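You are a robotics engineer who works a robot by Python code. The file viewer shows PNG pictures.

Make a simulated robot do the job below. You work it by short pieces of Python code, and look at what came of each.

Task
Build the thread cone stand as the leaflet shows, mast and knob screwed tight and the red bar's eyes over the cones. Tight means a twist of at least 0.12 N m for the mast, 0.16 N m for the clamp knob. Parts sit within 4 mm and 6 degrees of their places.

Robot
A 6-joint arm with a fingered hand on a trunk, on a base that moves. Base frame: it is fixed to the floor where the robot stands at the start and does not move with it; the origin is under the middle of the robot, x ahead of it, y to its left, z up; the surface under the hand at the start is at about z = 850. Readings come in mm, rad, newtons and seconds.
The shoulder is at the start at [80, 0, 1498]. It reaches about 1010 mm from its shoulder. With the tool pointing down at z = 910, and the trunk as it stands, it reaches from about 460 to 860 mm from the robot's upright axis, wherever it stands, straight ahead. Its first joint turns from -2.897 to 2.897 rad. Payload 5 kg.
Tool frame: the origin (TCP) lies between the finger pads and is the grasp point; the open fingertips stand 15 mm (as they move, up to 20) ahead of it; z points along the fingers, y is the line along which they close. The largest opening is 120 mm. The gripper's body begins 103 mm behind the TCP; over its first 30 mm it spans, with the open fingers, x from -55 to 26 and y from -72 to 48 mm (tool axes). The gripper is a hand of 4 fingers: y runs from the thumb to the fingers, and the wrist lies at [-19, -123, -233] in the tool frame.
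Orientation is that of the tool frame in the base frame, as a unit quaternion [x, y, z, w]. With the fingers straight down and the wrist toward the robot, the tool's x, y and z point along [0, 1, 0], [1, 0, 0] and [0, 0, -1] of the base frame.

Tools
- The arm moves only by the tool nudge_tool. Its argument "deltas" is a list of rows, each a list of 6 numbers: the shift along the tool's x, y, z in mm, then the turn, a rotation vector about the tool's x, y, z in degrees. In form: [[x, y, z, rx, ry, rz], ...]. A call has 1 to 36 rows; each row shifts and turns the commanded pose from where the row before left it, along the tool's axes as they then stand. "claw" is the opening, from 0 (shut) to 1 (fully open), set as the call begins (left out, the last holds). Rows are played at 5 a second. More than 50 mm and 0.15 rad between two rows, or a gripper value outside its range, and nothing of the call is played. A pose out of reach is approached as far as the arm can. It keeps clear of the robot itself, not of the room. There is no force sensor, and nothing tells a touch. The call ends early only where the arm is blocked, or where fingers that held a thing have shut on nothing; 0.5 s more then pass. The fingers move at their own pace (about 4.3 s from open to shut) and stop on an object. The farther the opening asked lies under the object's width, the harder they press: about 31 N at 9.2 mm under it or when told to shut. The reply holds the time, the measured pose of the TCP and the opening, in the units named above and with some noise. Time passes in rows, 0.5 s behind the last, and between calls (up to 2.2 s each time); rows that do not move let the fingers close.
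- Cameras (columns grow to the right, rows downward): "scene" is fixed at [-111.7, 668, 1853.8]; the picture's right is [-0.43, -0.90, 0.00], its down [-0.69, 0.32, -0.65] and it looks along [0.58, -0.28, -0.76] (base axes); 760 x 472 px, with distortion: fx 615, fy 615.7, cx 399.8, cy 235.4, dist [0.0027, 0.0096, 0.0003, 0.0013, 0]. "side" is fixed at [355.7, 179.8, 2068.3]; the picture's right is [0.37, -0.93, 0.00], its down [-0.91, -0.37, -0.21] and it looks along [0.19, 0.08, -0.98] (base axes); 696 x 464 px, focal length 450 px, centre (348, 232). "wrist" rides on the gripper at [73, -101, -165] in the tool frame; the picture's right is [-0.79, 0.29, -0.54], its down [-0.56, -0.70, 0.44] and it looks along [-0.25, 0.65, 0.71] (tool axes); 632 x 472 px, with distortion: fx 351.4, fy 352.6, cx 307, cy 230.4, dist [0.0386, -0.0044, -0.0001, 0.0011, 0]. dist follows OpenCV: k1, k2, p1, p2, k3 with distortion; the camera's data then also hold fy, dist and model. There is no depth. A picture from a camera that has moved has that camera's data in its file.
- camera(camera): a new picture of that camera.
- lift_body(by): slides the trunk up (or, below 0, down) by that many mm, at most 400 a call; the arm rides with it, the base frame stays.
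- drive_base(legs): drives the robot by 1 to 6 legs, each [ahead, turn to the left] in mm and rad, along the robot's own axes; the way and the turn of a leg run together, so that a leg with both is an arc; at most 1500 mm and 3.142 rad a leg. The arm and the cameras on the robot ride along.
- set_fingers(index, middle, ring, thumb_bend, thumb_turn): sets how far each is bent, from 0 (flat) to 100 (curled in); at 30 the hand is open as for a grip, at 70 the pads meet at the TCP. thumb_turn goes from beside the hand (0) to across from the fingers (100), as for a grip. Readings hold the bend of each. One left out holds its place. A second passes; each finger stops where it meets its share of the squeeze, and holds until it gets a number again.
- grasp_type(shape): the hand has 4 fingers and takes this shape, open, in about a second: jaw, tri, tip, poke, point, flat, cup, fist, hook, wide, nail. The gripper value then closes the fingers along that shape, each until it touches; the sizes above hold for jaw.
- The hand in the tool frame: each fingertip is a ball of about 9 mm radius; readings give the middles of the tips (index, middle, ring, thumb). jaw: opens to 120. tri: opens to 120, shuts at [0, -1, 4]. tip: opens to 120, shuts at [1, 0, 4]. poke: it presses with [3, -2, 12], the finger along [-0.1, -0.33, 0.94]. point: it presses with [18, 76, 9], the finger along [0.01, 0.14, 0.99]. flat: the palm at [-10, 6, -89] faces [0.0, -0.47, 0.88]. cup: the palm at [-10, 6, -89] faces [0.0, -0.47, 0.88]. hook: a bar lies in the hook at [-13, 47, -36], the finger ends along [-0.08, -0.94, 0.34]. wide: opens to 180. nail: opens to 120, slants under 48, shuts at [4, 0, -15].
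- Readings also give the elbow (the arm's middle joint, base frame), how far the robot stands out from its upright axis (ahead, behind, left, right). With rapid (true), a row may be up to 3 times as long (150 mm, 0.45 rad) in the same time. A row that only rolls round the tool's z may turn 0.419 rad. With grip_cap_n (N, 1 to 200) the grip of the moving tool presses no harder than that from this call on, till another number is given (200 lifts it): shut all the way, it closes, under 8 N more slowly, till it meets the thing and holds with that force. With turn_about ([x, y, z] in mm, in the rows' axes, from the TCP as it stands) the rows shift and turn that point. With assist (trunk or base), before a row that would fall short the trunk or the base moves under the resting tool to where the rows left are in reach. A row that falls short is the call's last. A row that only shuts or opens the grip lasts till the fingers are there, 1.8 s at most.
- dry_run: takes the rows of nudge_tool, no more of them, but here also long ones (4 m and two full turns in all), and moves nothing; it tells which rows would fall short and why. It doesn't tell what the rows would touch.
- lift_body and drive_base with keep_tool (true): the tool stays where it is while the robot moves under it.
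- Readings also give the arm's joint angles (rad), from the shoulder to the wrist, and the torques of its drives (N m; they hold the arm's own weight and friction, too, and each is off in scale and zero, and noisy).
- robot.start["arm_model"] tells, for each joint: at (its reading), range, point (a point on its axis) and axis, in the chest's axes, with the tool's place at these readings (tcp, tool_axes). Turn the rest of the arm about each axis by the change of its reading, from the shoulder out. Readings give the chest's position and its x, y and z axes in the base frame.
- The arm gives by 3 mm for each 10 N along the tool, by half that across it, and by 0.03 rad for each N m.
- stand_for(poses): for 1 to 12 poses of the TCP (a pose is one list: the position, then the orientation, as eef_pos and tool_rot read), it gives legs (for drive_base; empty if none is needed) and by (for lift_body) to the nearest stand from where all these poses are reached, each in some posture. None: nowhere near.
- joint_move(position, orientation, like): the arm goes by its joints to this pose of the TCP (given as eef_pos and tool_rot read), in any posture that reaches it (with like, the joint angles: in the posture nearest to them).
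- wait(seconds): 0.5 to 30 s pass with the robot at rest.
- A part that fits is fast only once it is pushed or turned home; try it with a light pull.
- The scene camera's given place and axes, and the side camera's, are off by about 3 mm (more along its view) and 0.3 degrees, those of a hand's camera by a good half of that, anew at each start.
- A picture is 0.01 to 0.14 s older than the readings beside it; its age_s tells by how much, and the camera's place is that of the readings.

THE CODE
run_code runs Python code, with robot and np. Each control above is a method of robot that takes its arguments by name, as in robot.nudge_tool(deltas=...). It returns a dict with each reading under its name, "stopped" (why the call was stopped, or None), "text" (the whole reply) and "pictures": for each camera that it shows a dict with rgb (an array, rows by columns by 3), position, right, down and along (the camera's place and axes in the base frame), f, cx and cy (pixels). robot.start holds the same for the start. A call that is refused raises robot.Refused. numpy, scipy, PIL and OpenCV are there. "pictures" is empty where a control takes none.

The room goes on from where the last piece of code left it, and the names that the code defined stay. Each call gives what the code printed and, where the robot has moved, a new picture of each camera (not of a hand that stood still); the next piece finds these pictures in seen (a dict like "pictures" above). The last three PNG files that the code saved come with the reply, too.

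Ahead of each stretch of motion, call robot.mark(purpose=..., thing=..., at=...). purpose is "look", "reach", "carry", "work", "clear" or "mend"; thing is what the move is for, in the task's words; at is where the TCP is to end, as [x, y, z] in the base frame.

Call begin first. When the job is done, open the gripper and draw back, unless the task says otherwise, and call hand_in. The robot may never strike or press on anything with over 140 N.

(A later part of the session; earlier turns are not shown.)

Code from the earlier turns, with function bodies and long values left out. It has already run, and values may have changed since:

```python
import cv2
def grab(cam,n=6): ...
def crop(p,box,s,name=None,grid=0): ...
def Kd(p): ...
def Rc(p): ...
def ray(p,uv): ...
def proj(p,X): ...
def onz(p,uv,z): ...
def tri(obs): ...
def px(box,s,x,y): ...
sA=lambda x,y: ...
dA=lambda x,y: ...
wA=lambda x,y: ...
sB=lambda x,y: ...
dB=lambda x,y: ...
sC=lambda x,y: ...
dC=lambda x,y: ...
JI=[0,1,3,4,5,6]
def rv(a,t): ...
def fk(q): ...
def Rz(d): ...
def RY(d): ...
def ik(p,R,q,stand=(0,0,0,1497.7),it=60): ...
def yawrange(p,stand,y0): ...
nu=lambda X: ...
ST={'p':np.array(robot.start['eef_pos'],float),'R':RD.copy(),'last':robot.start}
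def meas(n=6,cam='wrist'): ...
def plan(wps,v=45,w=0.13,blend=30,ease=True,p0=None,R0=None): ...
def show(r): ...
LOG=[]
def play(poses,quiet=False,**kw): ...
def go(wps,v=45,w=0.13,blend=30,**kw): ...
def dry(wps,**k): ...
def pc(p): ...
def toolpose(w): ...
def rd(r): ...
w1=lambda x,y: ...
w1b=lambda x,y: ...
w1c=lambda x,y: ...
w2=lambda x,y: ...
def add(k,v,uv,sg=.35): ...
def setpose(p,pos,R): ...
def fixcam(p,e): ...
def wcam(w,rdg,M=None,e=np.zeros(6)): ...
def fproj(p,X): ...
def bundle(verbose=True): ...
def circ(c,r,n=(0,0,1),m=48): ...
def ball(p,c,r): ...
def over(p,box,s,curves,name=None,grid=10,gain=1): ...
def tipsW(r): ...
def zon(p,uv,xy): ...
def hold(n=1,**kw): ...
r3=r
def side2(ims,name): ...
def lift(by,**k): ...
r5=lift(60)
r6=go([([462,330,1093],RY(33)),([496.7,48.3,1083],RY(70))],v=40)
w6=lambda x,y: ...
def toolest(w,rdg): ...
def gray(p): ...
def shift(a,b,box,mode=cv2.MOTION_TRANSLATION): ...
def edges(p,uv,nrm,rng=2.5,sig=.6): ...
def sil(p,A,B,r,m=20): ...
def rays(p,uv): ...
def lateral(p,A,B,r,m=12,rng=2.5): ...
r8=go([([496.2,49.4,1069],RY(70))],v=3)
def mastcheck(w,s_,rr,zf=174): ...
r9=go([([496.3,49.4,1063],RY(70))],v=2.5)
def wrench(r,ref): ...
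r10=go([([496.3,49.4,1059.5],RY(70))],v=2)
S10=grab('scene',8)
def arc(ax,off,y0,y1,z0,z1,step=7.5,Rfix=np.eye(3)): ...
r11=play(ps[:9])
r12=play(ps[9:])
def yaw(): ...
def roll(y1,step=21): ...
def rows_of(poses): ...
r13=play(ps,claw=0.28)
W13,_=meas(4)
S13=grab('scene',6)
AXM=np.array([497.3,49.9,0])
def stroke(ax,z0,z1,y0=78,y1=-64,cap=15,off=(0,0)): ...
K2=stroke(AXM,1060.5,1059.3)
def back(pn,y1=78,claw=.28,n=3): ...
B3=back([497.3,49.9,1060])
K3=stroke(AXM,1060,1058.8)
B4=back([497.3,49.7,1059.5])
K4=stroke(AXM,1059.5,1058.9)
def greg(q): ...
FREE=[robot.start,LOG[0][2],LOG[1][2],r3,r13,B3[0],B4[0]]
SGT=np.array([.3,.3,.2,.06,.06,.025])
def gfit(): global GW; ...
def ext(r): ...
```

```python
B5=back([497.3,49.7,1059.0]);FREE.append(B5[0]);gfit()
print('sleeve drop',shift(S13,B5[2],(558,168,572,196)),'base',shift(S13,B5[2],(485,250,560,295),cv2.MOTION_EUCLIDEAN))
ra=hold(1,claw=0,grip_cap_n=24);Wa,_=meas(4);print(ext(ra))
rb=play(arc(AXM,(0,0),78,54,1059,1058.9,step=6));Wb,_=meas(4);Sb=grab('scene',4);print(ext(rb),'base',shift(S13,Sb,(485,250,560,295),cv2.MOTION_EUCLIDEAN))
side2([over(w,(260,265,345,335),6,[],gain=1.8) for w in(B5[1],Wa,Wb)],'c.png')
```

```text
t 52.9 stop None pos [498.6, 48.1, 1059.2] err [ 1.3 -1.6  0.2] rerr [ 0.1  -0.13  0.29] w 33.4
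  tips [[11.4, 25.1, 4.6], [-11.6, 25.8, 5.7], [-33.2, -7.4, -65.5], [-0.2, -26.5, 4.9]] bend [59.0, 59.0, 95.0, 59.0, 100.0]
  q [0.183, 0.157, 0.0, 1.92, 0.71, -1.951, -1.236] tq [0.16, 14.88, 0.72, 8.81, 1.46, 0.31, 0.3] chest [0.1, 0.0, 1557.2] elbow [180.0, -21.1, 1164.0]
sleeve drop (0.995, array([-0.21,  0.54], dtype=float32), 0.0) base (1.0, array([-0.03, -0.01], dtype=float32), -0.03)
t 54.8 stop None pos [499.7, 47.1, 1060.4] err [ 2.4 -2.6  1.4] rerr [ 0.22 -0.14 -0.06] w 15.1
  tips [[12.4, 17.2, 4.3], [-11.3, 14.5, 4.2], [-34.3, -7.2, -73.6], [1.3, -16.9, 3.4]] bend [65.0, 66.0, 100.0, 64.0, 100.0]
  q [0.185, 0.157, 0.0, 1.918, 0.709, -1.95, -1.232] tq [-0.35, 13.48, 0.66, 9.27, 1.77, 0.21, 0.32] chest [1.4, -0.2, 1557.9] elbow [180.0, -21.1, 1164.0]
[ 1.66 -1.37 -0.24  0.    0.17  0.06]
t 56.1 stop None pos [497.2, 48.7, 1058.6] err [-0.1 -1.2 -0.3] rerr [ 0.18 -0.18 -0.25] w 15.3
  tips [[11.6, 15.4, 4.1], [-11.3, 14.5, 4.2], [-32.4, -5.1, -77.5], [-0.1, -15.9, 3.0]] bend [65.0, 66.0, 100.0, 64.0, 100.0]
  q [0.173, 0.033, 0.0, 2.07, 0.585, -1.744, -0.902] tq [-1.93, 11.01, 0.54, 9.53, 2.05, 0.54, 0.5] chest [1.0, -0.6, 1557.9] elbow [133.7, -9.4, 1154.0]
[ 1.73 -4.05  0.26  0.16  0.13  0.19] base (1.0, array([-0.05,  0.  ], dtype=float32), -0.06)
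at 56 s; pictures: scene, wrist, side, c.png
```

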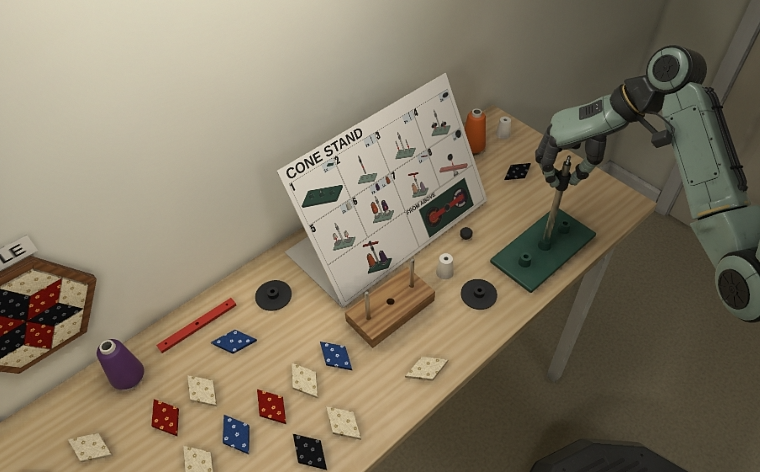

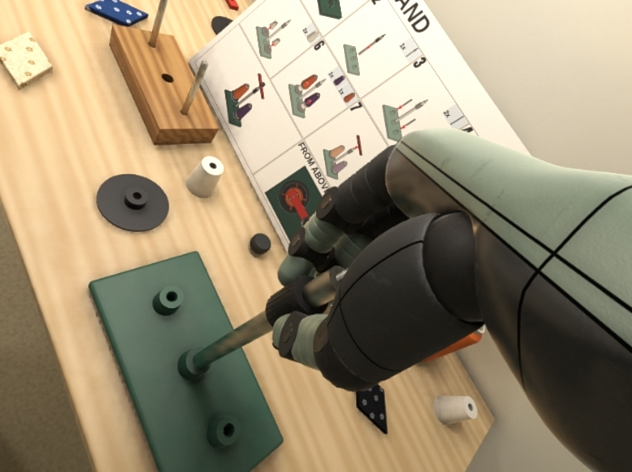

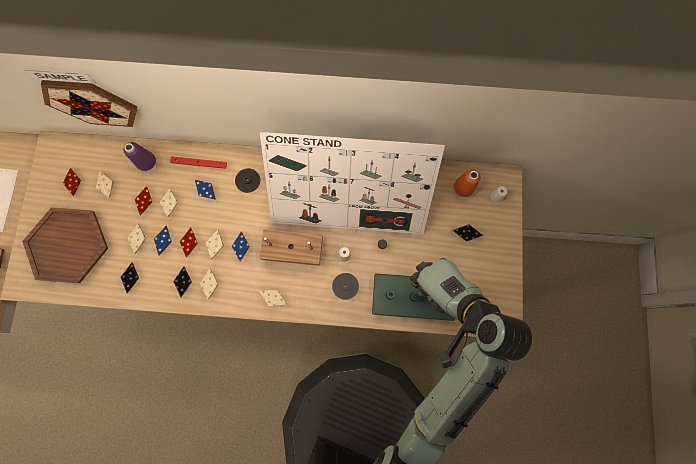

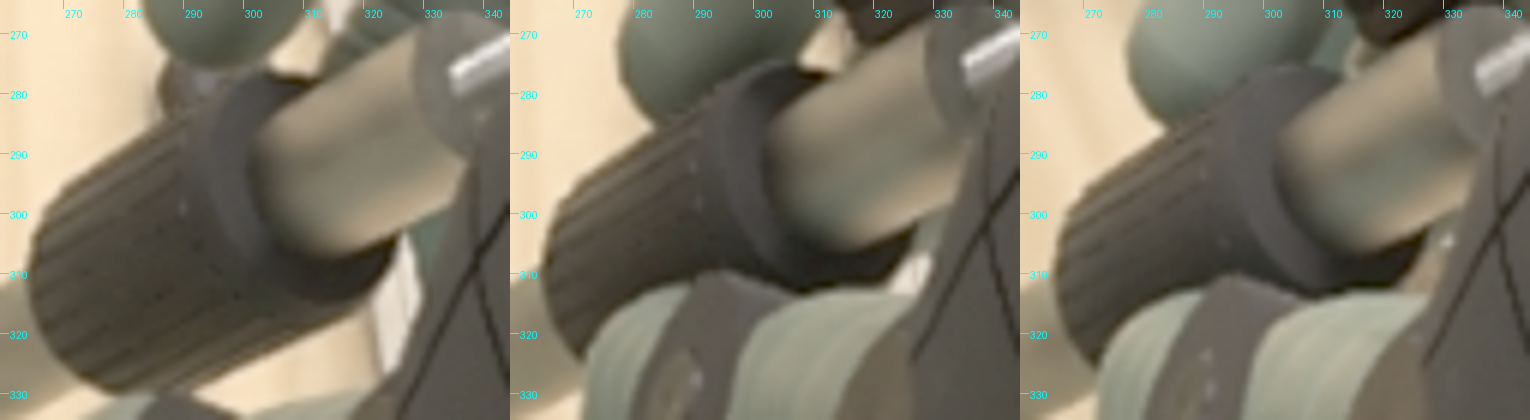

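```python
AXM=np.array([497.5,49.3,0])
rc=play(arc(AXM,(0,0),54,30,1058.9,1058.9,step=6));Wc,_=meas(4);Sc=grab('scene',4);print(ext(rc),'base',shift(S13,Sc,(485,250,560,295),cv2.MOTION_EUCLIDEAN))
side2([over(w,(260,265,345,335),6,[],gain=1.8) for w in(Wa,Wb,Wc)],'c.png')
```

```text
t 57.4 stop None pos [496.7, 48.4, 1058.5] err [-0.8 -0.9 -0.4] rerr [ 0.24 -0.27  0.25] w 15.3
  tips [[11.6, 15.4, 4.1], [-10.9, 14.1, 5.4], [-32.4, -5.1, -77.5], [-0.1, -15.9, 3.0]] bend [65.0, 66.0, 100.0, 64.0, 100.0]
  q [0.098, -0.072, 0.0, 2.185, 0.361, -1.56, -0.524] tq [-0.46, 10.17, 0.61, 10.02, 1.13, 1.38, 0.33] chest [1.1, 0.0, 1557.9] elbow [91.1, 1.4, 1149.2]
[-0.25 -1.06  0.76  0.1   0.18  0.15] base (0.999, array([-0.05,  0.02], dtype=float32), -0.08)
at 57 s; pictures: scene, wrist, side, c.png
```

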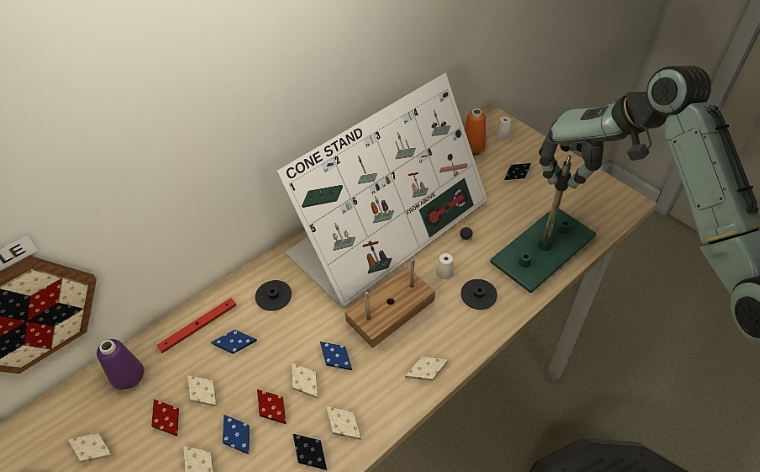

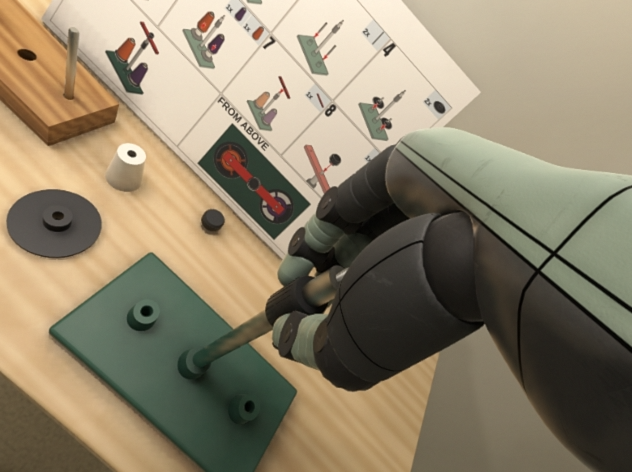

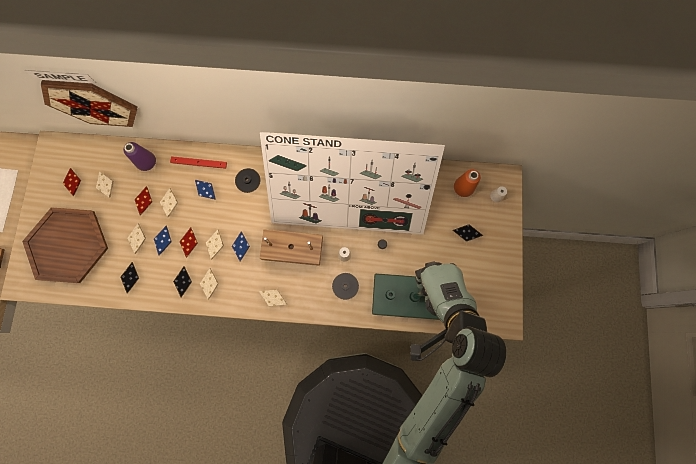

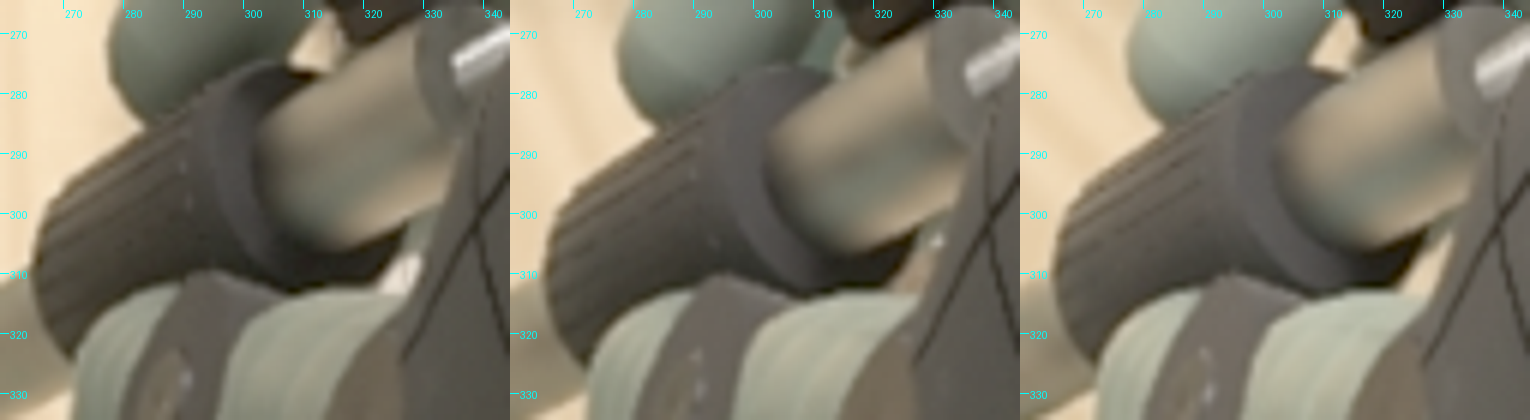

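```python
Ws=[Wc]
for a,b in[(30,-2),(-2,-34),(-34,-64)]:
    rc=play(arc(AXM+[0,.3,0],(0,0),a,b,ST['p'][2],ST['p'][2]-.12,step=8));w,_=meas(4);Ws.append(w);Sc=grab('scene',4);e=ext(rc)
    print(e,'base',shift(S13,Sc,(485,250,560,295),cv2.MOTION_EUCLIDEAN))
    if e[5]>.33:break
side2([over(w,(260,265,325,335),6,[],gain=1.8) for w in Ws],'c.png')
```

```text
t 58.7 stop None pos [497.1, 47.8, 1059.2] err [-0.4  -1.8   0.42] rerr [-0.09 -0.4  -0.43] w 15.3
  tips [[11.6, 15.4, 4.1], [-11.6, 15.4, 3.8], [-32.4, -5.1, -77.5], [-0.1, -15.9, 3.0]] bend [65.0, 66.0, 100.0, 64.0, 100.0]
  q [-0.115, -0.138, 0.0, 2.25, -0.093, -1.468, 0.134] tq [-0.27, 10.21, 0.69, 10.56, 0.28, 2.21, 0.42] chest [-0.9, 1.1, 1557.8] elbow [64.0, -1.8, 1148.7]
[-2.55 -0.75  0.77  0.05  0.22  0.13] base (0.999, array([-0.04, -0.01], dtype=float32), -0.04)
t 60.0 stop None pos [495.7, 49.0, 1058.0] err [-1.8  -0.6  -0.66] rerr [-0.24 -0.52  0.05] w 15.2
  tips [[11.6, 15.4, 4.1], [-11.4, 13.9, 3.8], [-32.4, -5.1, -77.5], [1.3, -16.9, 2.9]] bend [66.0, 67.0, 100.0, 64.0, 100.0]
  q [-0.326, -0.077, 0.0, 2.189, -0.506, -1.662, 0.756] tq [0.48, 11.28, 0.64, 9.42, -0.38, 1.96, 0.48] chest [-1.2, 1.5, 1557.8] elbow [88.3, 3.8, 1148.6]
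[-4.08  0.02  2.77 -0.06  0.11  0.03] base (0.996, array([ 0.1 , -0.07], dtype=float32), 0.17)
t 61.3 stop None pos [495.5, 49.5, 1058.0] err [-2.   -0.1  -0.54] rerr [-0.09 -0.14  0.02] w 15.2
  tips [[11.6, 15.4, 4.1], [-11.4, 13.9, 3.8], [-32.4, -5.1, -77.5], [0.7, -17.7, 2.7]] bend [66.0, 67.0, 100.0, 64.0, 100.0]
  q [-0.414, 0.061, 0.0, 2.039, -0.709, -1.963, 1.204] tq [2.41, 13.37, 0.62, 9.1, -1.65, 1.44, 0.48] chest [-0.8, -0.4, 1557.3] elbow [137.5, 25.7, 1153.2]
[-3.87  4.27  1.5  -0.07  0.    0.06] base (0.99, array([ 0.19, -0.08], dtype=float32), 0.23)
at 61 s; pictures: scene, wrist, side, c.png
```

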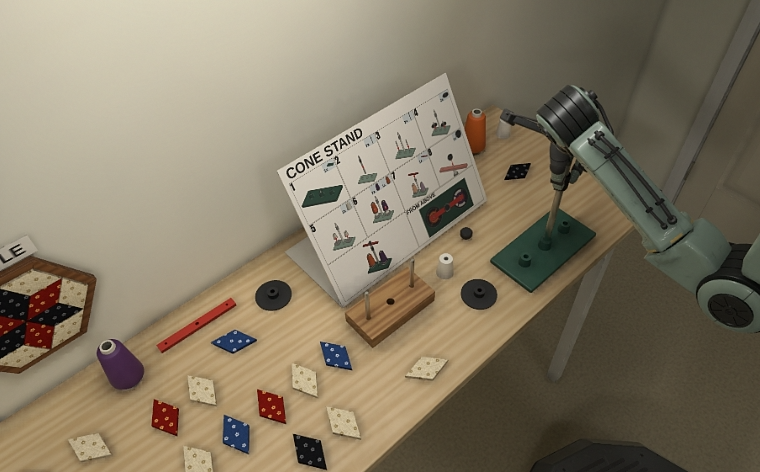

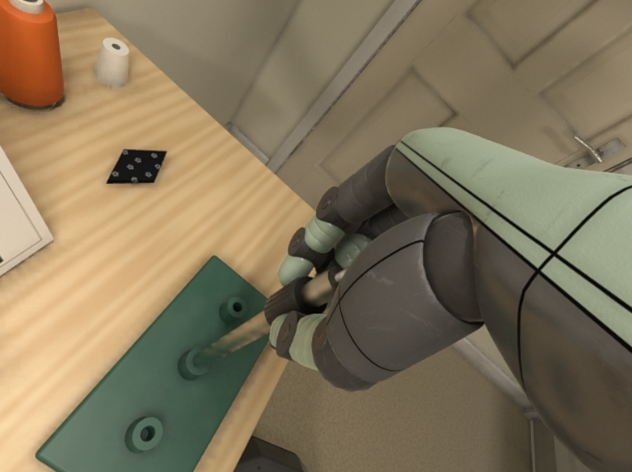

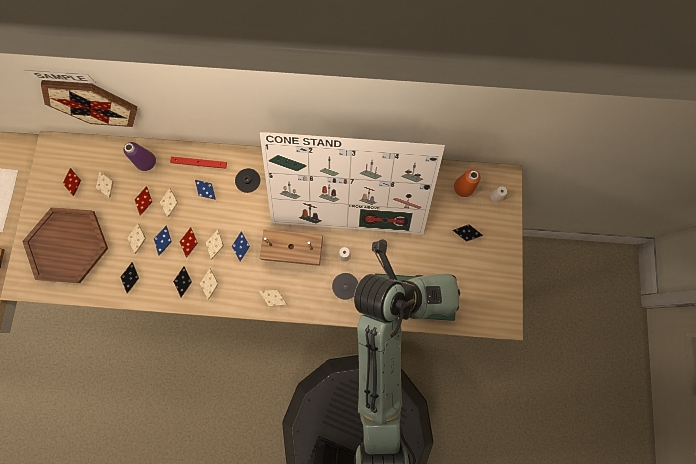

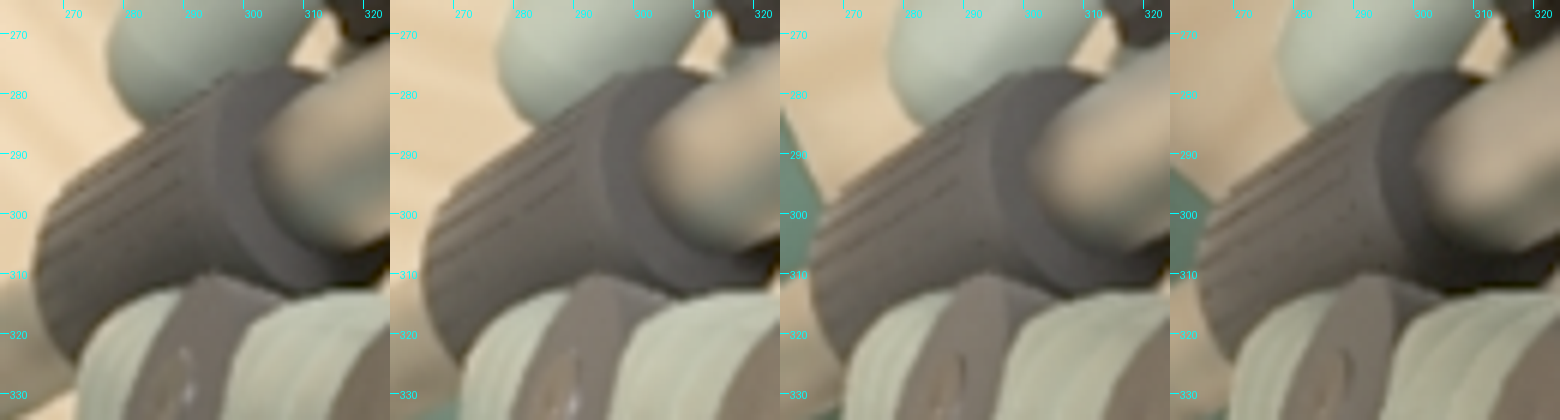

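```python
AXM=np.array([497.0,49.9,0])
B6=back([497.0,49.9,1058.0]);FREE.append(B6[0]);gfit()
print('sleeve drop',shift(S13,B6[2],(558,168,572,196)),'base',shift(S13,B6[2],(485,250,560,295),cv2.MOTION_EUCLIDEAN))
ra=hold(1,claw=0,grip_cap_n=22);Ws=[meas(4)[0]];print(ext(ra))
for a,b in[(78,30),(30,-18),(-18,-64)]:
    rc=play(arc(AXM,(0,0),a,b,ST['p'][2],ST['p'][2]-.15,step=8));w,_=meas(4);Ws.append(w);Sc=grab('scene',4);e=ext(rc)
    sh=shift(S13,Sc,(485,250,560,295),cv2.MOTION_EUCLIDEAN);print(e,'base',sh)
    if e[5]>.28 or abs(sh[2])>1:break
side2([over(w,(260,265,325,335),6,[],gain=1.8) for w in Ws],'c.png')
```

```text
t 65.1 stop None pos [497.1, 48.9, 1057.3] err [ 0.1 -1.  -0.7] rerr [-0.02 -0.23  0.29] w 32.5
  tips [[11.8, 26.0, 5.4], [-10.8, 25.4, 5.1], [-33.7, -8.0, -65.8], [0.2, -26.5, 3.3]] bend [58.0, 58.0, 95.0, 59.0, 100.0]
  q [0.182, 0.154, 0.0, 1.92, 0.705, -1.948, -1.237] tq [0.38, 14.78, 0.59, 9.05, 1.43, 0.33, 0.27] chest [-0.4, -0.8, 1557.3] elbow [178.5, -18.4, 1160.8]
sleeve drop (0.994, array([-0.27,  0.67], dtype=float32), 0.0) base (1.0, array([ 0.02, -0.03], dtype=float32), 0.0)
t 66.6 stop None pos [496.6, 50.2, 1058.3] err [-0.4  0.3  0.3] rerr [ 0.23 -0.02  0.07] w 13.2
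  tips [[12.2, 14.3, 3.9], [-10.5, 16.2, 5.1], [-33.0, -7.5, -71.8], [-0.3, -18.2, 2.5]] bend [66.0, 65.0, 99.0, 64.0, 100.0]
  q [0.183, 0.154, 0.0, 1.916, 0.707, -1.948, -1.234] tq [0.23, 14.95, 0.59, 9.61, 1.41, 0.52, 0.28] chest [-0.2, 0.1, 1557.7] elbow [178.5, -18.4, 1160.8]
[-0.01  0.26 -1.09  0.06  0.09  0.08]
t 68.4 stop None pos [496.3, 50.5, 1058.2] err [-0.7   0.6   0.35] rerr [ 0.27  0.24 -0.1 ] w 13.8
  tips [[12.2, 14.3, 3.9], [-10.5, 16.2, 5.1], [-33.1, -6.4, -77.3], [0.2, -17.7, 3.1]] bend [66.0, 65.0, 100.0, 64.0, 100.0]
  q [0.093, -0.072, 0.0, 2.182, 0.358, -1.559, -0.513] tq [0.09, 11.32, 0.68, 11.55, 1.12, 1.89, 0.29] chest [-0.0, -0.1, 1557.7] elbow [91.4, -4.1, 1152.0]
[-0.4  -0.06 -2.33  0.09  0.29  0.17] base (0.999, array([-0.02, -0.01], dtype=float32), -0.03)
t 70.0 stop None pos [496.5, 50.5, 1057.9] err [-0.5  0.6  0.2] rerr [ 0.04 -0.25  0.02] w 13.3
  tips [[12.2, 14.3, 3.9], [-10.3, 14.8, 4.5], [-33.1, -6.4, -77.3], [0.8, -18.2, 2.5]] bend [67.0, 66.0, 100.0, 64.0, 100.0]
  q [-0.229, -0.122, 0.0, 2.231, -0.314, -1.532, 0.463] tq [1.55, 11.32, 0.7, 11.32, -1.28, 2.1, 0.21] chest [-0.2, 0.6, 1557.7] elbow [69.8, -2.6, 1147.8]
[-2.4   3.71 -1.75  0.03  0.13 -0.02] base (0.999, array([-0., -0.], dtype=float32), -0.01)
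t 71.7 stop None pos [497.6, 50.5, 1056.3] err [ 0.6   0.6  -1.25] rerr [ 0.05 -0.22  0.13] w 13.2
  tips [[12.2, 14.3, 3.9], [-12.6, 16.0, 3.6], [-33.1, -6.4, -77.3], [0.8, -18.2, 2.5]] bend [67.0, 66.0, 100.0, 64.0, 100.0]
  q [-0.414, 0.056, 0.0, 2.04, -0.705, -1.953, 1.211] tq [1.31, 12.09, 0.68, 9.84, -1.84, 0.17, 0.24] chest [0.8, 0.7, 1557.0] elbow [136.9, 23.6, 1152.3]
[ 2.36  3.39 -2.34  0.05  0.06  0.07] base (0.992, array([ 0.18, -0.08], dtype=float32), 0.22)
at 72 s; pictures: scene, wrist, side, c.png
```

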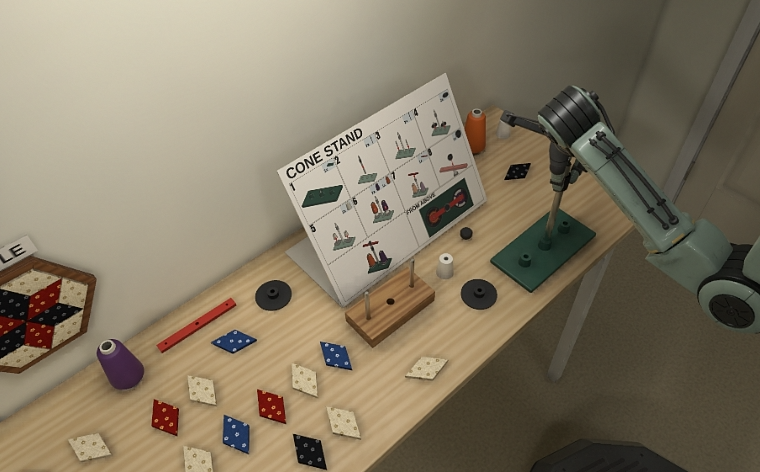

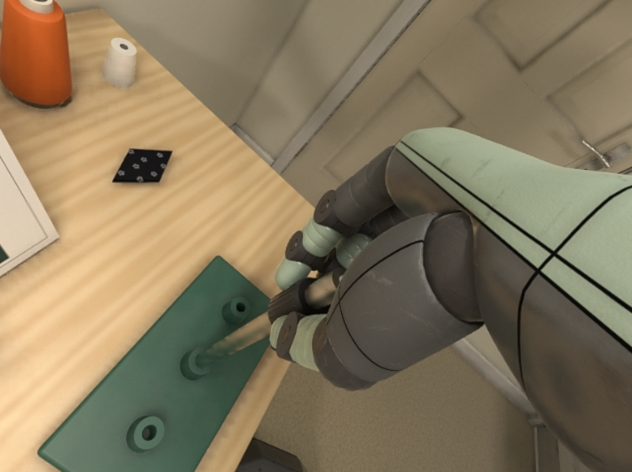

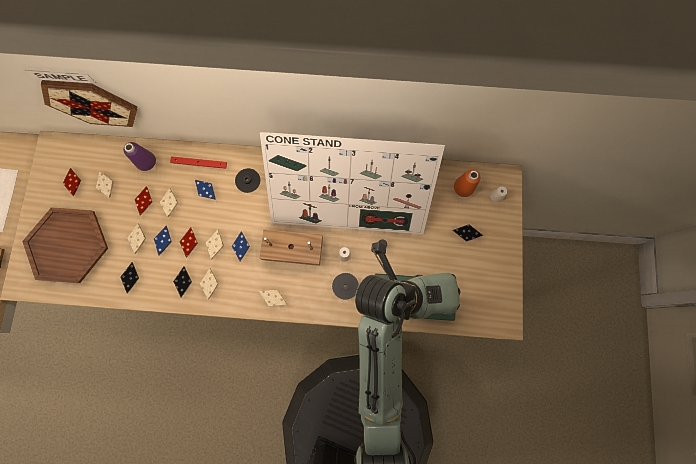

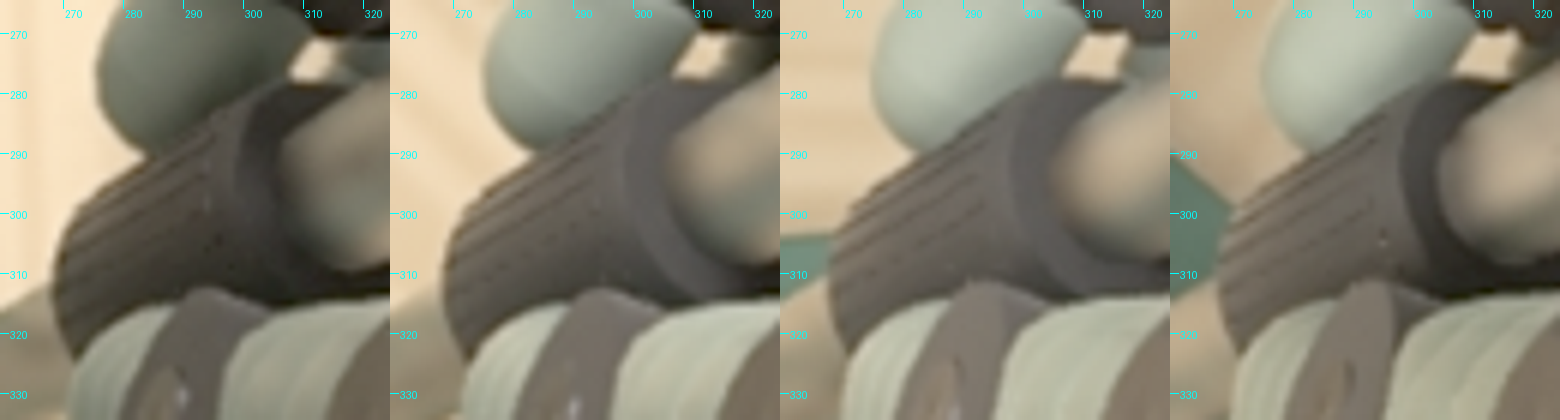

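```python
def cycle(z,cap=22,steps=((78,8),(8,-64))):
    B=back([AXM[0],AXM[1],z]);FREE.append(B[0]);gfit()
    print('sleeve drop',shift(S13,B[2],(558,168,572,196)),'base',shift(S13,B[2],(485,250,560,295),cv2.MOTION_EUCLIDEAN))
    ra=hold(1,claw=0,grip_cap_n=cap);Ws=[meas(4)[0]];print(ext(ra))
    for a,b in steps:
        rc=play(arc(AXM,(0,-.2),a,b,ST['p'][2],ST['p'][2]-(a-b)/300,step=8));w,_=meas(4);Ws.append(w);Sc=grab('scene',4);e=ext(rc)
        sh=shift(S13,Sc,(485,250,560,295),cv2.MOTION_EUCLIDEAN);print(e,'base',sh)
        if e[5]>.28 or abs(sh[2])>1:break
    side2([over(w,(260,265,325,335),6,[],gain=1.8) for w in Ws],'c.png')
    return B,Ws
B7,Ws7=cycle(1057.6)
```

```text
t 75.7 stop None pos [496.6, 50.1, 1057.8] err [-0.4  0.2  0.2] rerr [ 0.08 -0.35  0.07] w 33.2
  tips [[12.2, 25.6, 4.7], [-10.9, 24.7, 5.0], [-33.2, -9.1, -66.2], [0.0, -27.5, 4.1]] bend [59.0, 59.0, 95.0, 59.0, 100.0]
  q [0.182, 0.15, 0.0, 1.923, 0.707, -1.946, -1.234] tq [-0.31, 14.73, 0.64, 8.74, 1.39, 0.31, 0.3] chest [1.3, 0.6, 1557.1] elbow [177.6, -17.3, 1163.0]
sleeve drop (0.991, array([-0.29,  0.91], dtype=float32), 0.0) base (1.0, array([ 0.  , -0.01], dtype=float32), -0.02)
t 77.2 stop None pos [497.5, 50.5, 1057.8] err [0.5 0.6 0.2] rerr [ 0.1  -0.13 -0.17] w 15.6
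  tips [[12.0, 14.1, 5.5], [-11.8, 16.4, 4.2], [-32.3, -8.3, -72.6], [1.5, -18.3, 3.2]] bend [67.0, 66.0, 99.0, 63.0, 100.0]
  q [0.182, 0.148, 0.0, 1.922, 0.705, -1.944, -1.23] tq [0.26, 15.38, 0.6, 9.62, 1.8, 0.75, 0.23] chest [1.4, 0.5, 1557.1] elbow [177.6, -17.3, 1163.0]
[-0.88 -0.53 -1.58 -0.08  0.08 -0.01]
t 79.6 stop None pos [495.6, 50.8, 1056.6] err [-1.6   0.87 -0.77] rerr [ 0.11 -0.4   0.03] w 14.5
  tips [[11.6, 13.0, 5.0], [-11.8, 16.4, 4.2], [-33.0, -5.2, -77.9], [-0.2, -17.6, 2.8]] bend [67.0, 66.0, 100.0, 64.0, 100.0]
  q [-0.044, -0.133, 0.0, 2.239, 0.059, -1.457, -0.082] tq [1.5, 11.16, 0.65, 12.18, -0.46, 2.6, 0.21] chest [-0.9, 1.1, 1558.3] elbow [62.4, -2.0, 1147.5]
[-2.12  3.54 -2.63  0.06  0.33  0.13] base (0.999, array([-0.01, -0.02], dtype=float32), -0.03)
t 81.9 stop None pos [498.5, 51.0, 1055.9] err [ 1.41  1.28 -1.23] rerr [-0.01 -0.47 -0.12] w 14.4
  tips [[11.2, 12.3, 4.6], [-12.2, 14.9, 4.8], [-33.0, -5.2, -77.9], [-0.2, -17.6, 2.8]] bend [67.0, 67.0, 100.0, 64.0, 100.0]
  q [-0.415, 0.059, 0.0, 2.035, -0.709, -1.953, 1.215] tq [1.74, 13.29, 0.61, 10.14, -2.16, 0.66, 0.36] chest [1.4, 0.5, 1557.5] elbow [139.1, 25.1, 1153.2]
[ 0.22  4.15 -2.91  0.05  0.04  0.11] base (0.989, array([ 0.23, -0.08], dtype=float32), 0.24)
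at 82 s; pictures: scene, wrist, side, c.png
```

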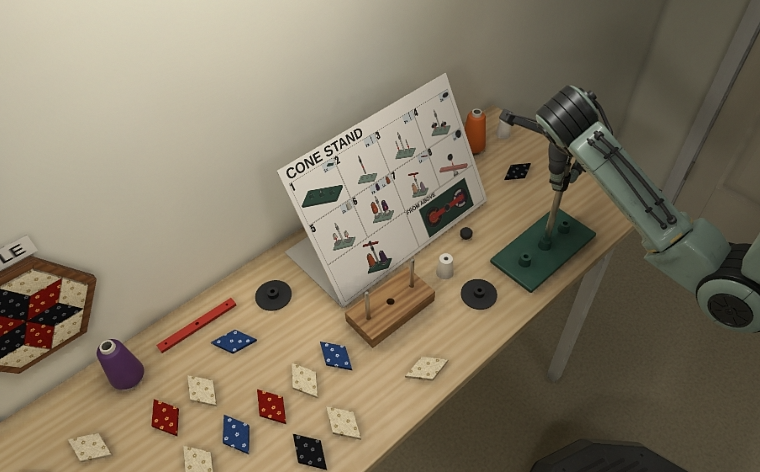

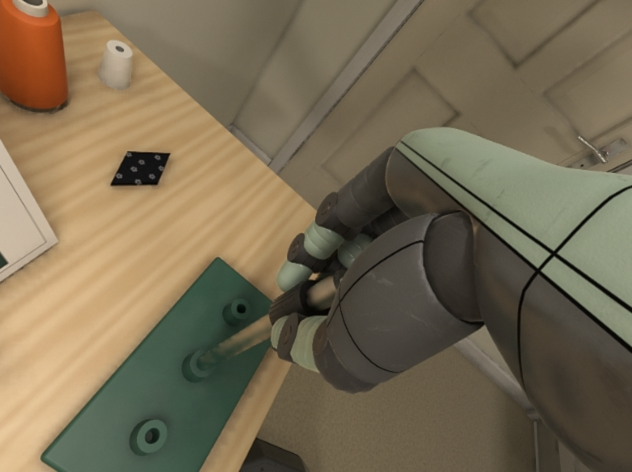

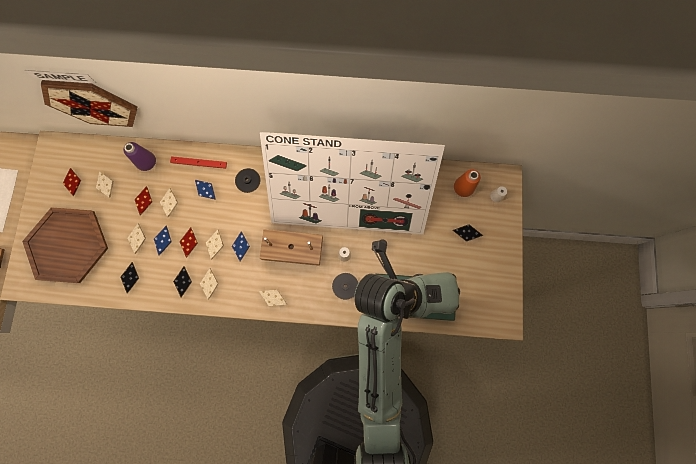

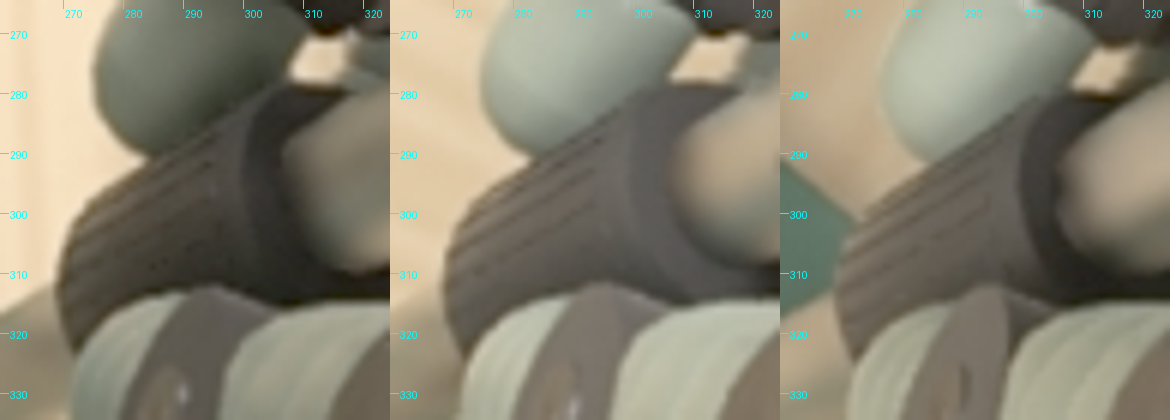

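```python
AXM=np.array([497.3,50.1,0])
B8,Ws8=cycle(1057.2,cap=22,steps=((78,30),(30,-18),(-18,-64)))
side2([over(w,(175,340,225,385),10,[],gain=1.8) for w in(W13,B5[1],B8[1])],'b.png')
```

```text
t 85.9 stop None pos [496.4, 48.1, 1058.0] err [-0.9 -2.   0.8] rerr [ 0.32 -0.26  0.07] w 32.8
  tips [[10.8, 26.1, 4.8], [-12.6, 26.4, 4.9], [-33.1, -8.9, -66.0], [0.6, -27.4, 4.0]] bend [59.0, 59.0, 95.0, 59.0, 100.0]
  q [0.183, 0.152, 0.0, 1.922, 0.709, -1.948, -1.234] tq [-0.1, 14.98, 0.71, 8.79, 1.45, 0.34, 0.32] chest [-1.7, 0.1, 1558.4] elbow [175.3, -17.3, 1159.8]
sleeve drop (0.987, array([-0.35,  1.03], dtype=float32), 0.0) base (1.0, array([ 0.02, -0.04], dtype=float32), 0.02)
t 87.4 stop None pos [496.1, 49.1, 1058.0] err [-1.2 -1.   0.8] rerr [ 0.11 -0.01 -0.06] w 14.1
  tips [[10.6, 15.3, 5.2], [-11.5, 16.4, 4.9], [-32.9, -7.5, -72.1], [0.1, -17.7, 3.6]] bend [66.0, 65.0, 99.0, 64.0, 100.0]
  q [0.183, 0.152, 0.0, 1.92, 0.709, -1.948, -1.23] tq [0.26, 14.37, 0.67, 9.04, 1.48, 0.39, 0.3] chest [-1.5, 0.3, 1558.4] elbow [175.3, -17.3, 1159.8]
[ 0.33 -0.09 -0.05 -0.03  0.07  0.05]
t 89.3 stop None pos [496.6, 51.2, 1058.8] err [-0.87  1.    1.76] rerr [ 0.2  -0.11 -0.  ] w 14.6
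  tips [[11.7, 15.3, 3.6], [-11.4, 15.2, 4.8], [-33.1, -5.0, -77.2], [0.1, -17.7, 3.6]] bend [66.0, 66.0, 100.0, 64.0, 100.0]
  q [0.091, -0.072, 0.0, 2.182, 0.358, -1.557, -0.517] tq [0.65, 11.36, 0.59, 10.59, 0.48, 2.13, 0.22] chest [-1.8, 0.5, 1558.4] elbow [88.3, -1.9, 1152.0]
[-2.5   1.28  0.52  0.11  0.29  0.22] base (0.999, array([-0.02, -0.  ], dtype=float32), -0.06)
t 91.1 stop None pos [497.2, 49.7, 1057.6] err [-0.29 -0.34  0.72] rerr [ 0.07 -0.09 -0.14] w 13.9
  tips [[10.9, 14.4, 4.1], [-10.6, 14.5, 5.3], [-32.8, -4.8, -77.5], [0.1, -17.7, 3.6]] bend [67.0, 66.0, 100.0, 64.0, 100.0]
  q [-0.232, -0.119, 0.0, 2.231, -0.319, -1.538, 0.466] tq [2.18, 10.59, 0.7, 11.65, -1.28, 2.11, 0.21] chest [-0.1, -0.2, 1558.0] elbow [70.5, -1.7, 1148.7]
[-1.5   4.47 -2.02 -0.12  0.27 -0.12] base (0.999, array([ 0.01, -0.02], dtype=float32), 0.01)
t 93.0 stop None pos [497.7, 49.6, 1057.5] err [ 0.31 -0.32  0.77] rerr [ 0.16 -0.2   0.02] w 14.0
  tips [[10.9, 14.4, 4.1], [-11.9, 14.9, 5.2], [-32.8, -4.8, -77.5], [0.1, -17.7, 3.6]] bend [67.0, 66.0, 100.0, 64.0, 100.0]
  q [-0.414, 0.061, 0.0, 2.037, -0.705, -1.958, 1.21] tq [2.06, 12.42, 0.54, 9.74, -1.93, 0.16, 0.19] chest [1.9, 0.7, 1557.6] elbow [138.4, 25.4, 1152.3]
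[ 1.98  4.41 -2.28 -0.04 -0.04  0.02] base (0.988, array([ 0.23, -0.09], dtype=float32), 0.26)
at 93 s; pictures: scene, wrist, side, c.png, b.png
```

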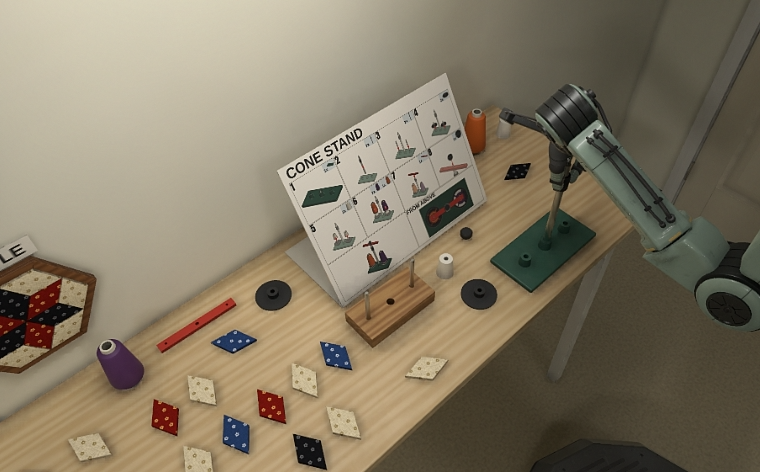

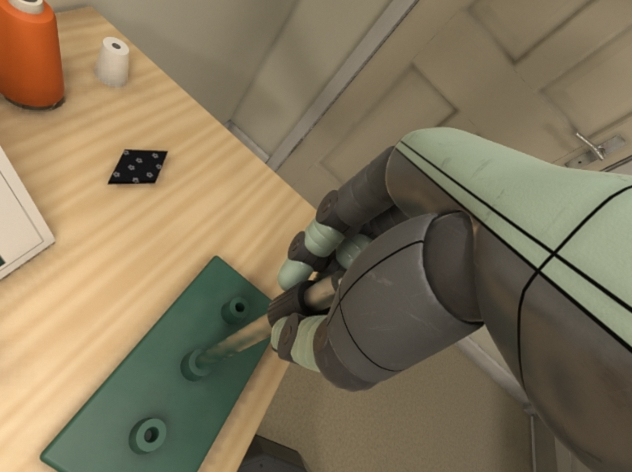

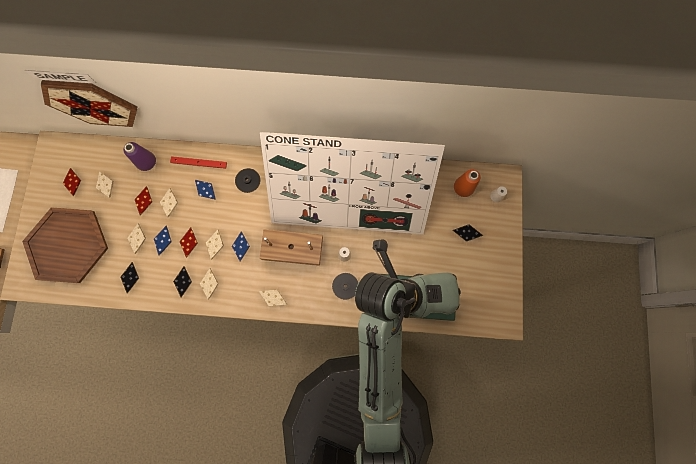

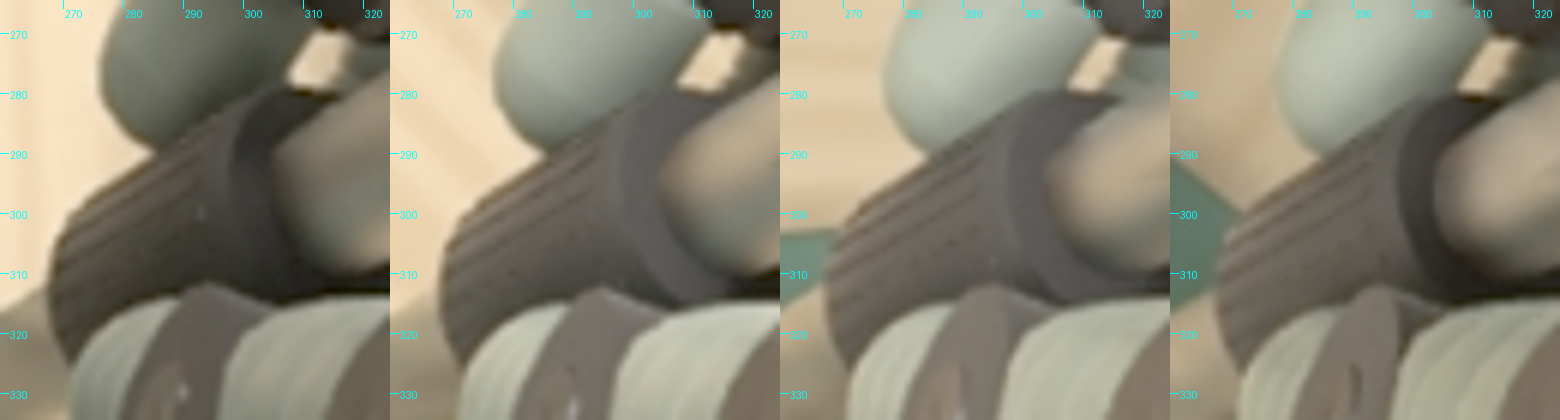

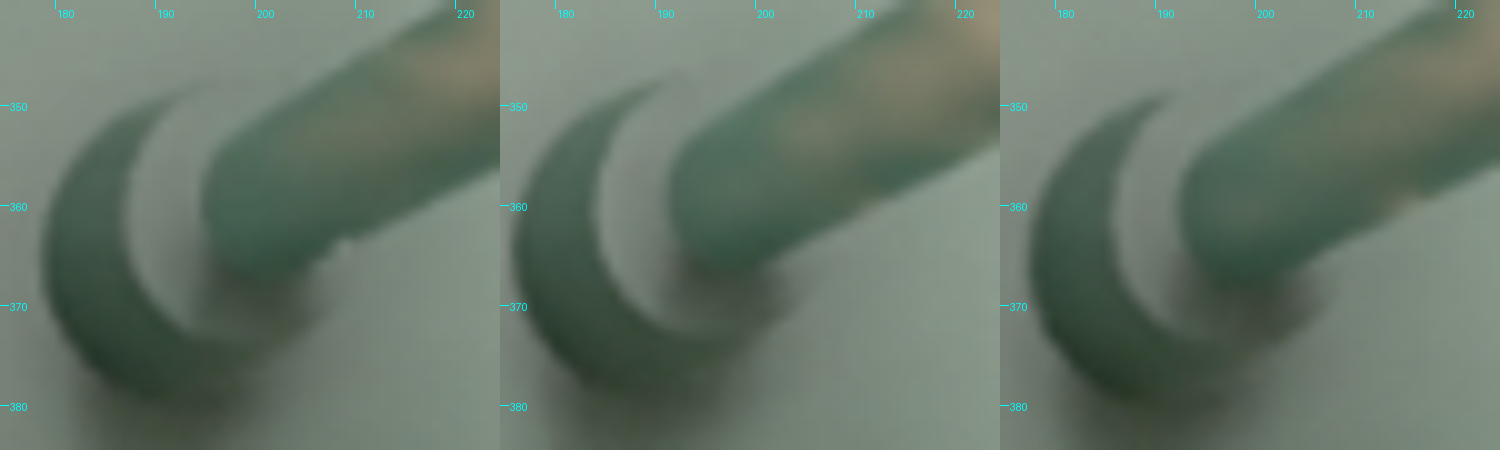

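```python
AXM=np.array([497.1,50.3,0])
B9,Ws9=cycle(1056.6,cap=15,steps=((78,-64),))
```

```text
t 96.9 stop None pos [498.0, 50.3, 1058.1] err [0.9 0.  1.5] rerr [ 0.18 -0.48  0.18] w 32.7
  tips [[11.3, 25.2, 5.5], [-11.0, 26.6, 5.3], [-33.8, -8.1, -65.9], [0.1, -28.0, 3.9]] bend [59.0, 59.0, 95.0, 59.0, 100.0]
  q [0.182, 0.152, 0.0, 1.922, 0.707, -1.946, -1.236] tq [-0.34, 14.2, 0.66, 8.92, 1.52, 0.31, 0.33] chest [1.4, 0.4, 1557.8] elbow [177.1, -16.7, 1160.5]
sleeve drop (0.981, array([-0.42,  1.18], dtype=float32), 0.0) base (1.0, array([ 0.01, -0.01], dtype=float32), -0.02)
t 98.4 stop None pos [498.0, 49.0, 1057.5] err [ 0.9 -1.3  0.9] rerr [ 0.1  -0.13 -0.06] w 14.3
  tips [[11.7, 15.7, 4.6], [-12.6, 15.4, 5.2], [-32.8, -7.8, -71.3], [0.2, -18.9, 4.6]] bend [65.0, 66.0, 98.0, 65.0, 100.0]
  q [0.182, 0.154, 0.0, 1.922, 0.705, -1.948, -1.23] tq [0.06, 14.57, 0.58, 9.12, 1.64, 0.3, 0.29] chest [0.9, 0.4, 1557.8] elbow [177.0, -19.1, 1160.6]
[ 0.49 -0.26 -0.69 -0.04  0.04 -0.02]
t 102.7 stop None pos [497.2, 50.2, 1058.3] err [0.01 0.08 2.17] rerr [-0.03 -0.36  0.13] w 14.7
  tips [[10.7, 15.1, 5.1], [-12.6, 15.4, 5.2], [-34.0, -5.6, -76.5], [0.4, -19.0, 3.1]] bend [66.0, 66.0, 100.0, 64.0, 100.0]
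  q [-0.415, 0.058, 0.0, 2.039, -0.707, -1.955, 1.21] tq [0.25, 12.62, 0.59, 9.6, -0.93, 0.68, 0.26] chest [-0.2, -0.8, 1558.0] elbow [135.8, 24.6, 1153.5]
[ 0.64  0.55 -0.38 -0.04  0.09 -0.04] base (0.989, array([ 0.22, -0.08], dtype=float32), 0.23)
at 103 s; pictures: scene, wrist, side, c.png
```

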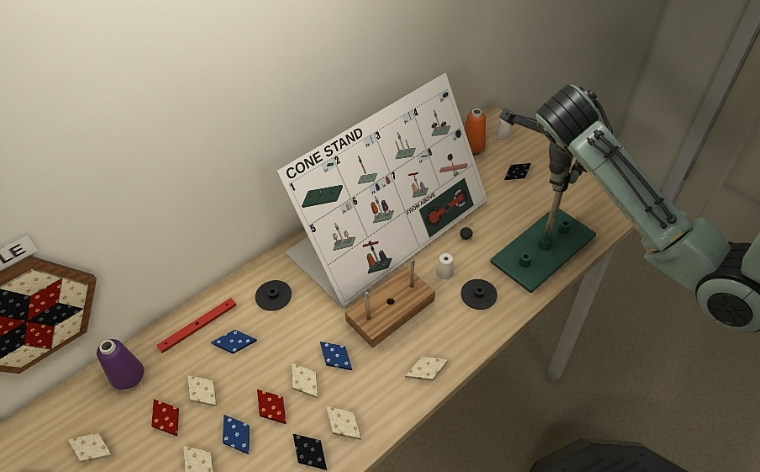

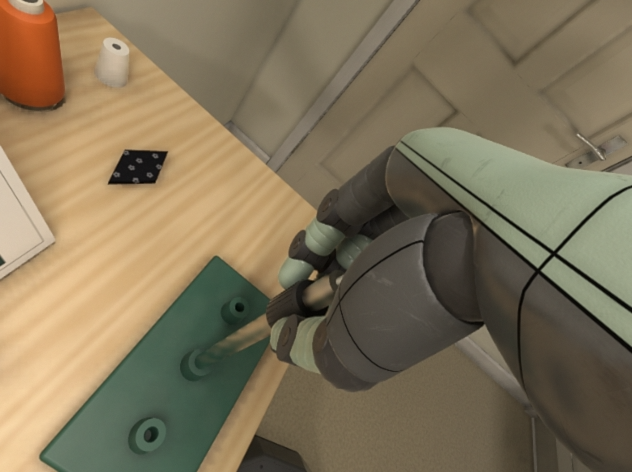

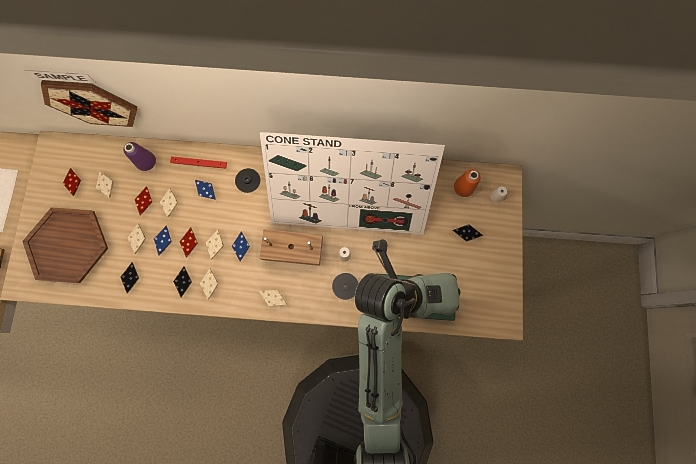

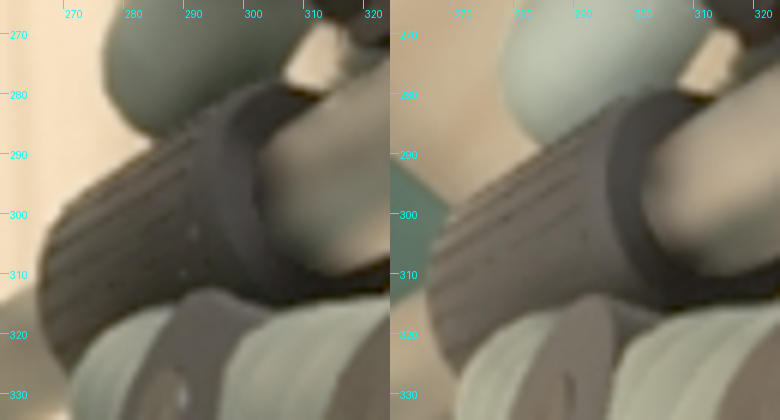

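```python
B10,Ws10=cycle(1055.3,cap=15,steps=((78,-64),))
```

```text
t 106.7 stop None pos [496.5, 49.8, 1057.7] err [-0.6 -0.5  2.4] rerr [-0.14 -0.22  0.29] w 33.7
  tips [[11.1, 25.7, 5.0], [-12.2, 26.0, 4.8], [-32.3, -8.0, -65.1], [0.3, -28.1, 3.7]] bend [59.0, 59.0, 95.0, 59.0, 100.0]
  q [0.178, 0.15, 0.0, 1.92, 0.702, -1.946, -1.239] tq [-0.28, 14.78, 0.62, 8.79, 1.42, 0.3, 0.3] chest [-0.6, -0.8, 1558.1] elbow [178.0, -16.8, 1161.3]
sleeve drop (0.956, array([-0.51,  1.47], dtype=float32), 0.0) base (1.0, array([ 0.01, -0.01], dtype=float32), -0.02)
t 108.6 stop None pos [497.0, 50.1, 1056.1] err [-0.1 -0.2  0.8] rerr [-0.23  0.02  0.18] w 15.7
  tips [[11.0, 16.0, 4.0], [-11.0, 15.0, 5.4], [-33.4, -8.3, -72.8], [0.2, -18.9, 2.6]] bend [66.0, 66.0, 99.0, 64.0, 100.0]
  q [0.178, 0.152, 0.0, 1.918, 0.7, -1.946, -1.234] tq [-0.1, 13.87, 0.61, 9.13, 1.55, 0.46, 0.28] chest [-0.1, -0.8, 1558.1] elbow [177.3, -16.3, 1161.4]
[ 0.4  -0.72  0.49 -0.    0.15  0.08]
t 112.9 stop None pos [497.4, 50.5, 1055.8] err [0.21 0.38 0.97] rerr [-0.09 -0.14 -0.23] w 16.1
  tips [[11.0, 16.0, 4.0], [-12.5, 15.6, 4.2], [-33.2, -4.4, -76.7], [0.2, -18.9, 2.6]] bend [66.0, 66.0, 100.0, 63.0, 100.0]
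  q [-0.417, 0.061, 0.0, 2.032, -0.71, -1.958, 1.213] tq [0.47, 13.13, 0.59, 9.81, -0.97, 0.2, 0.23] chest [0.1, 0.1, 1557.8] elbow [142.2, 28.6, 1154.8]
[ 2.2   0.29 -2.1  -0.08 -0.07  0.06] base (0.988, array([ 0.23, -0.08], dtype=float32), 0.25)
at 113 s; pictures: scene, wrist, side, c.png
```

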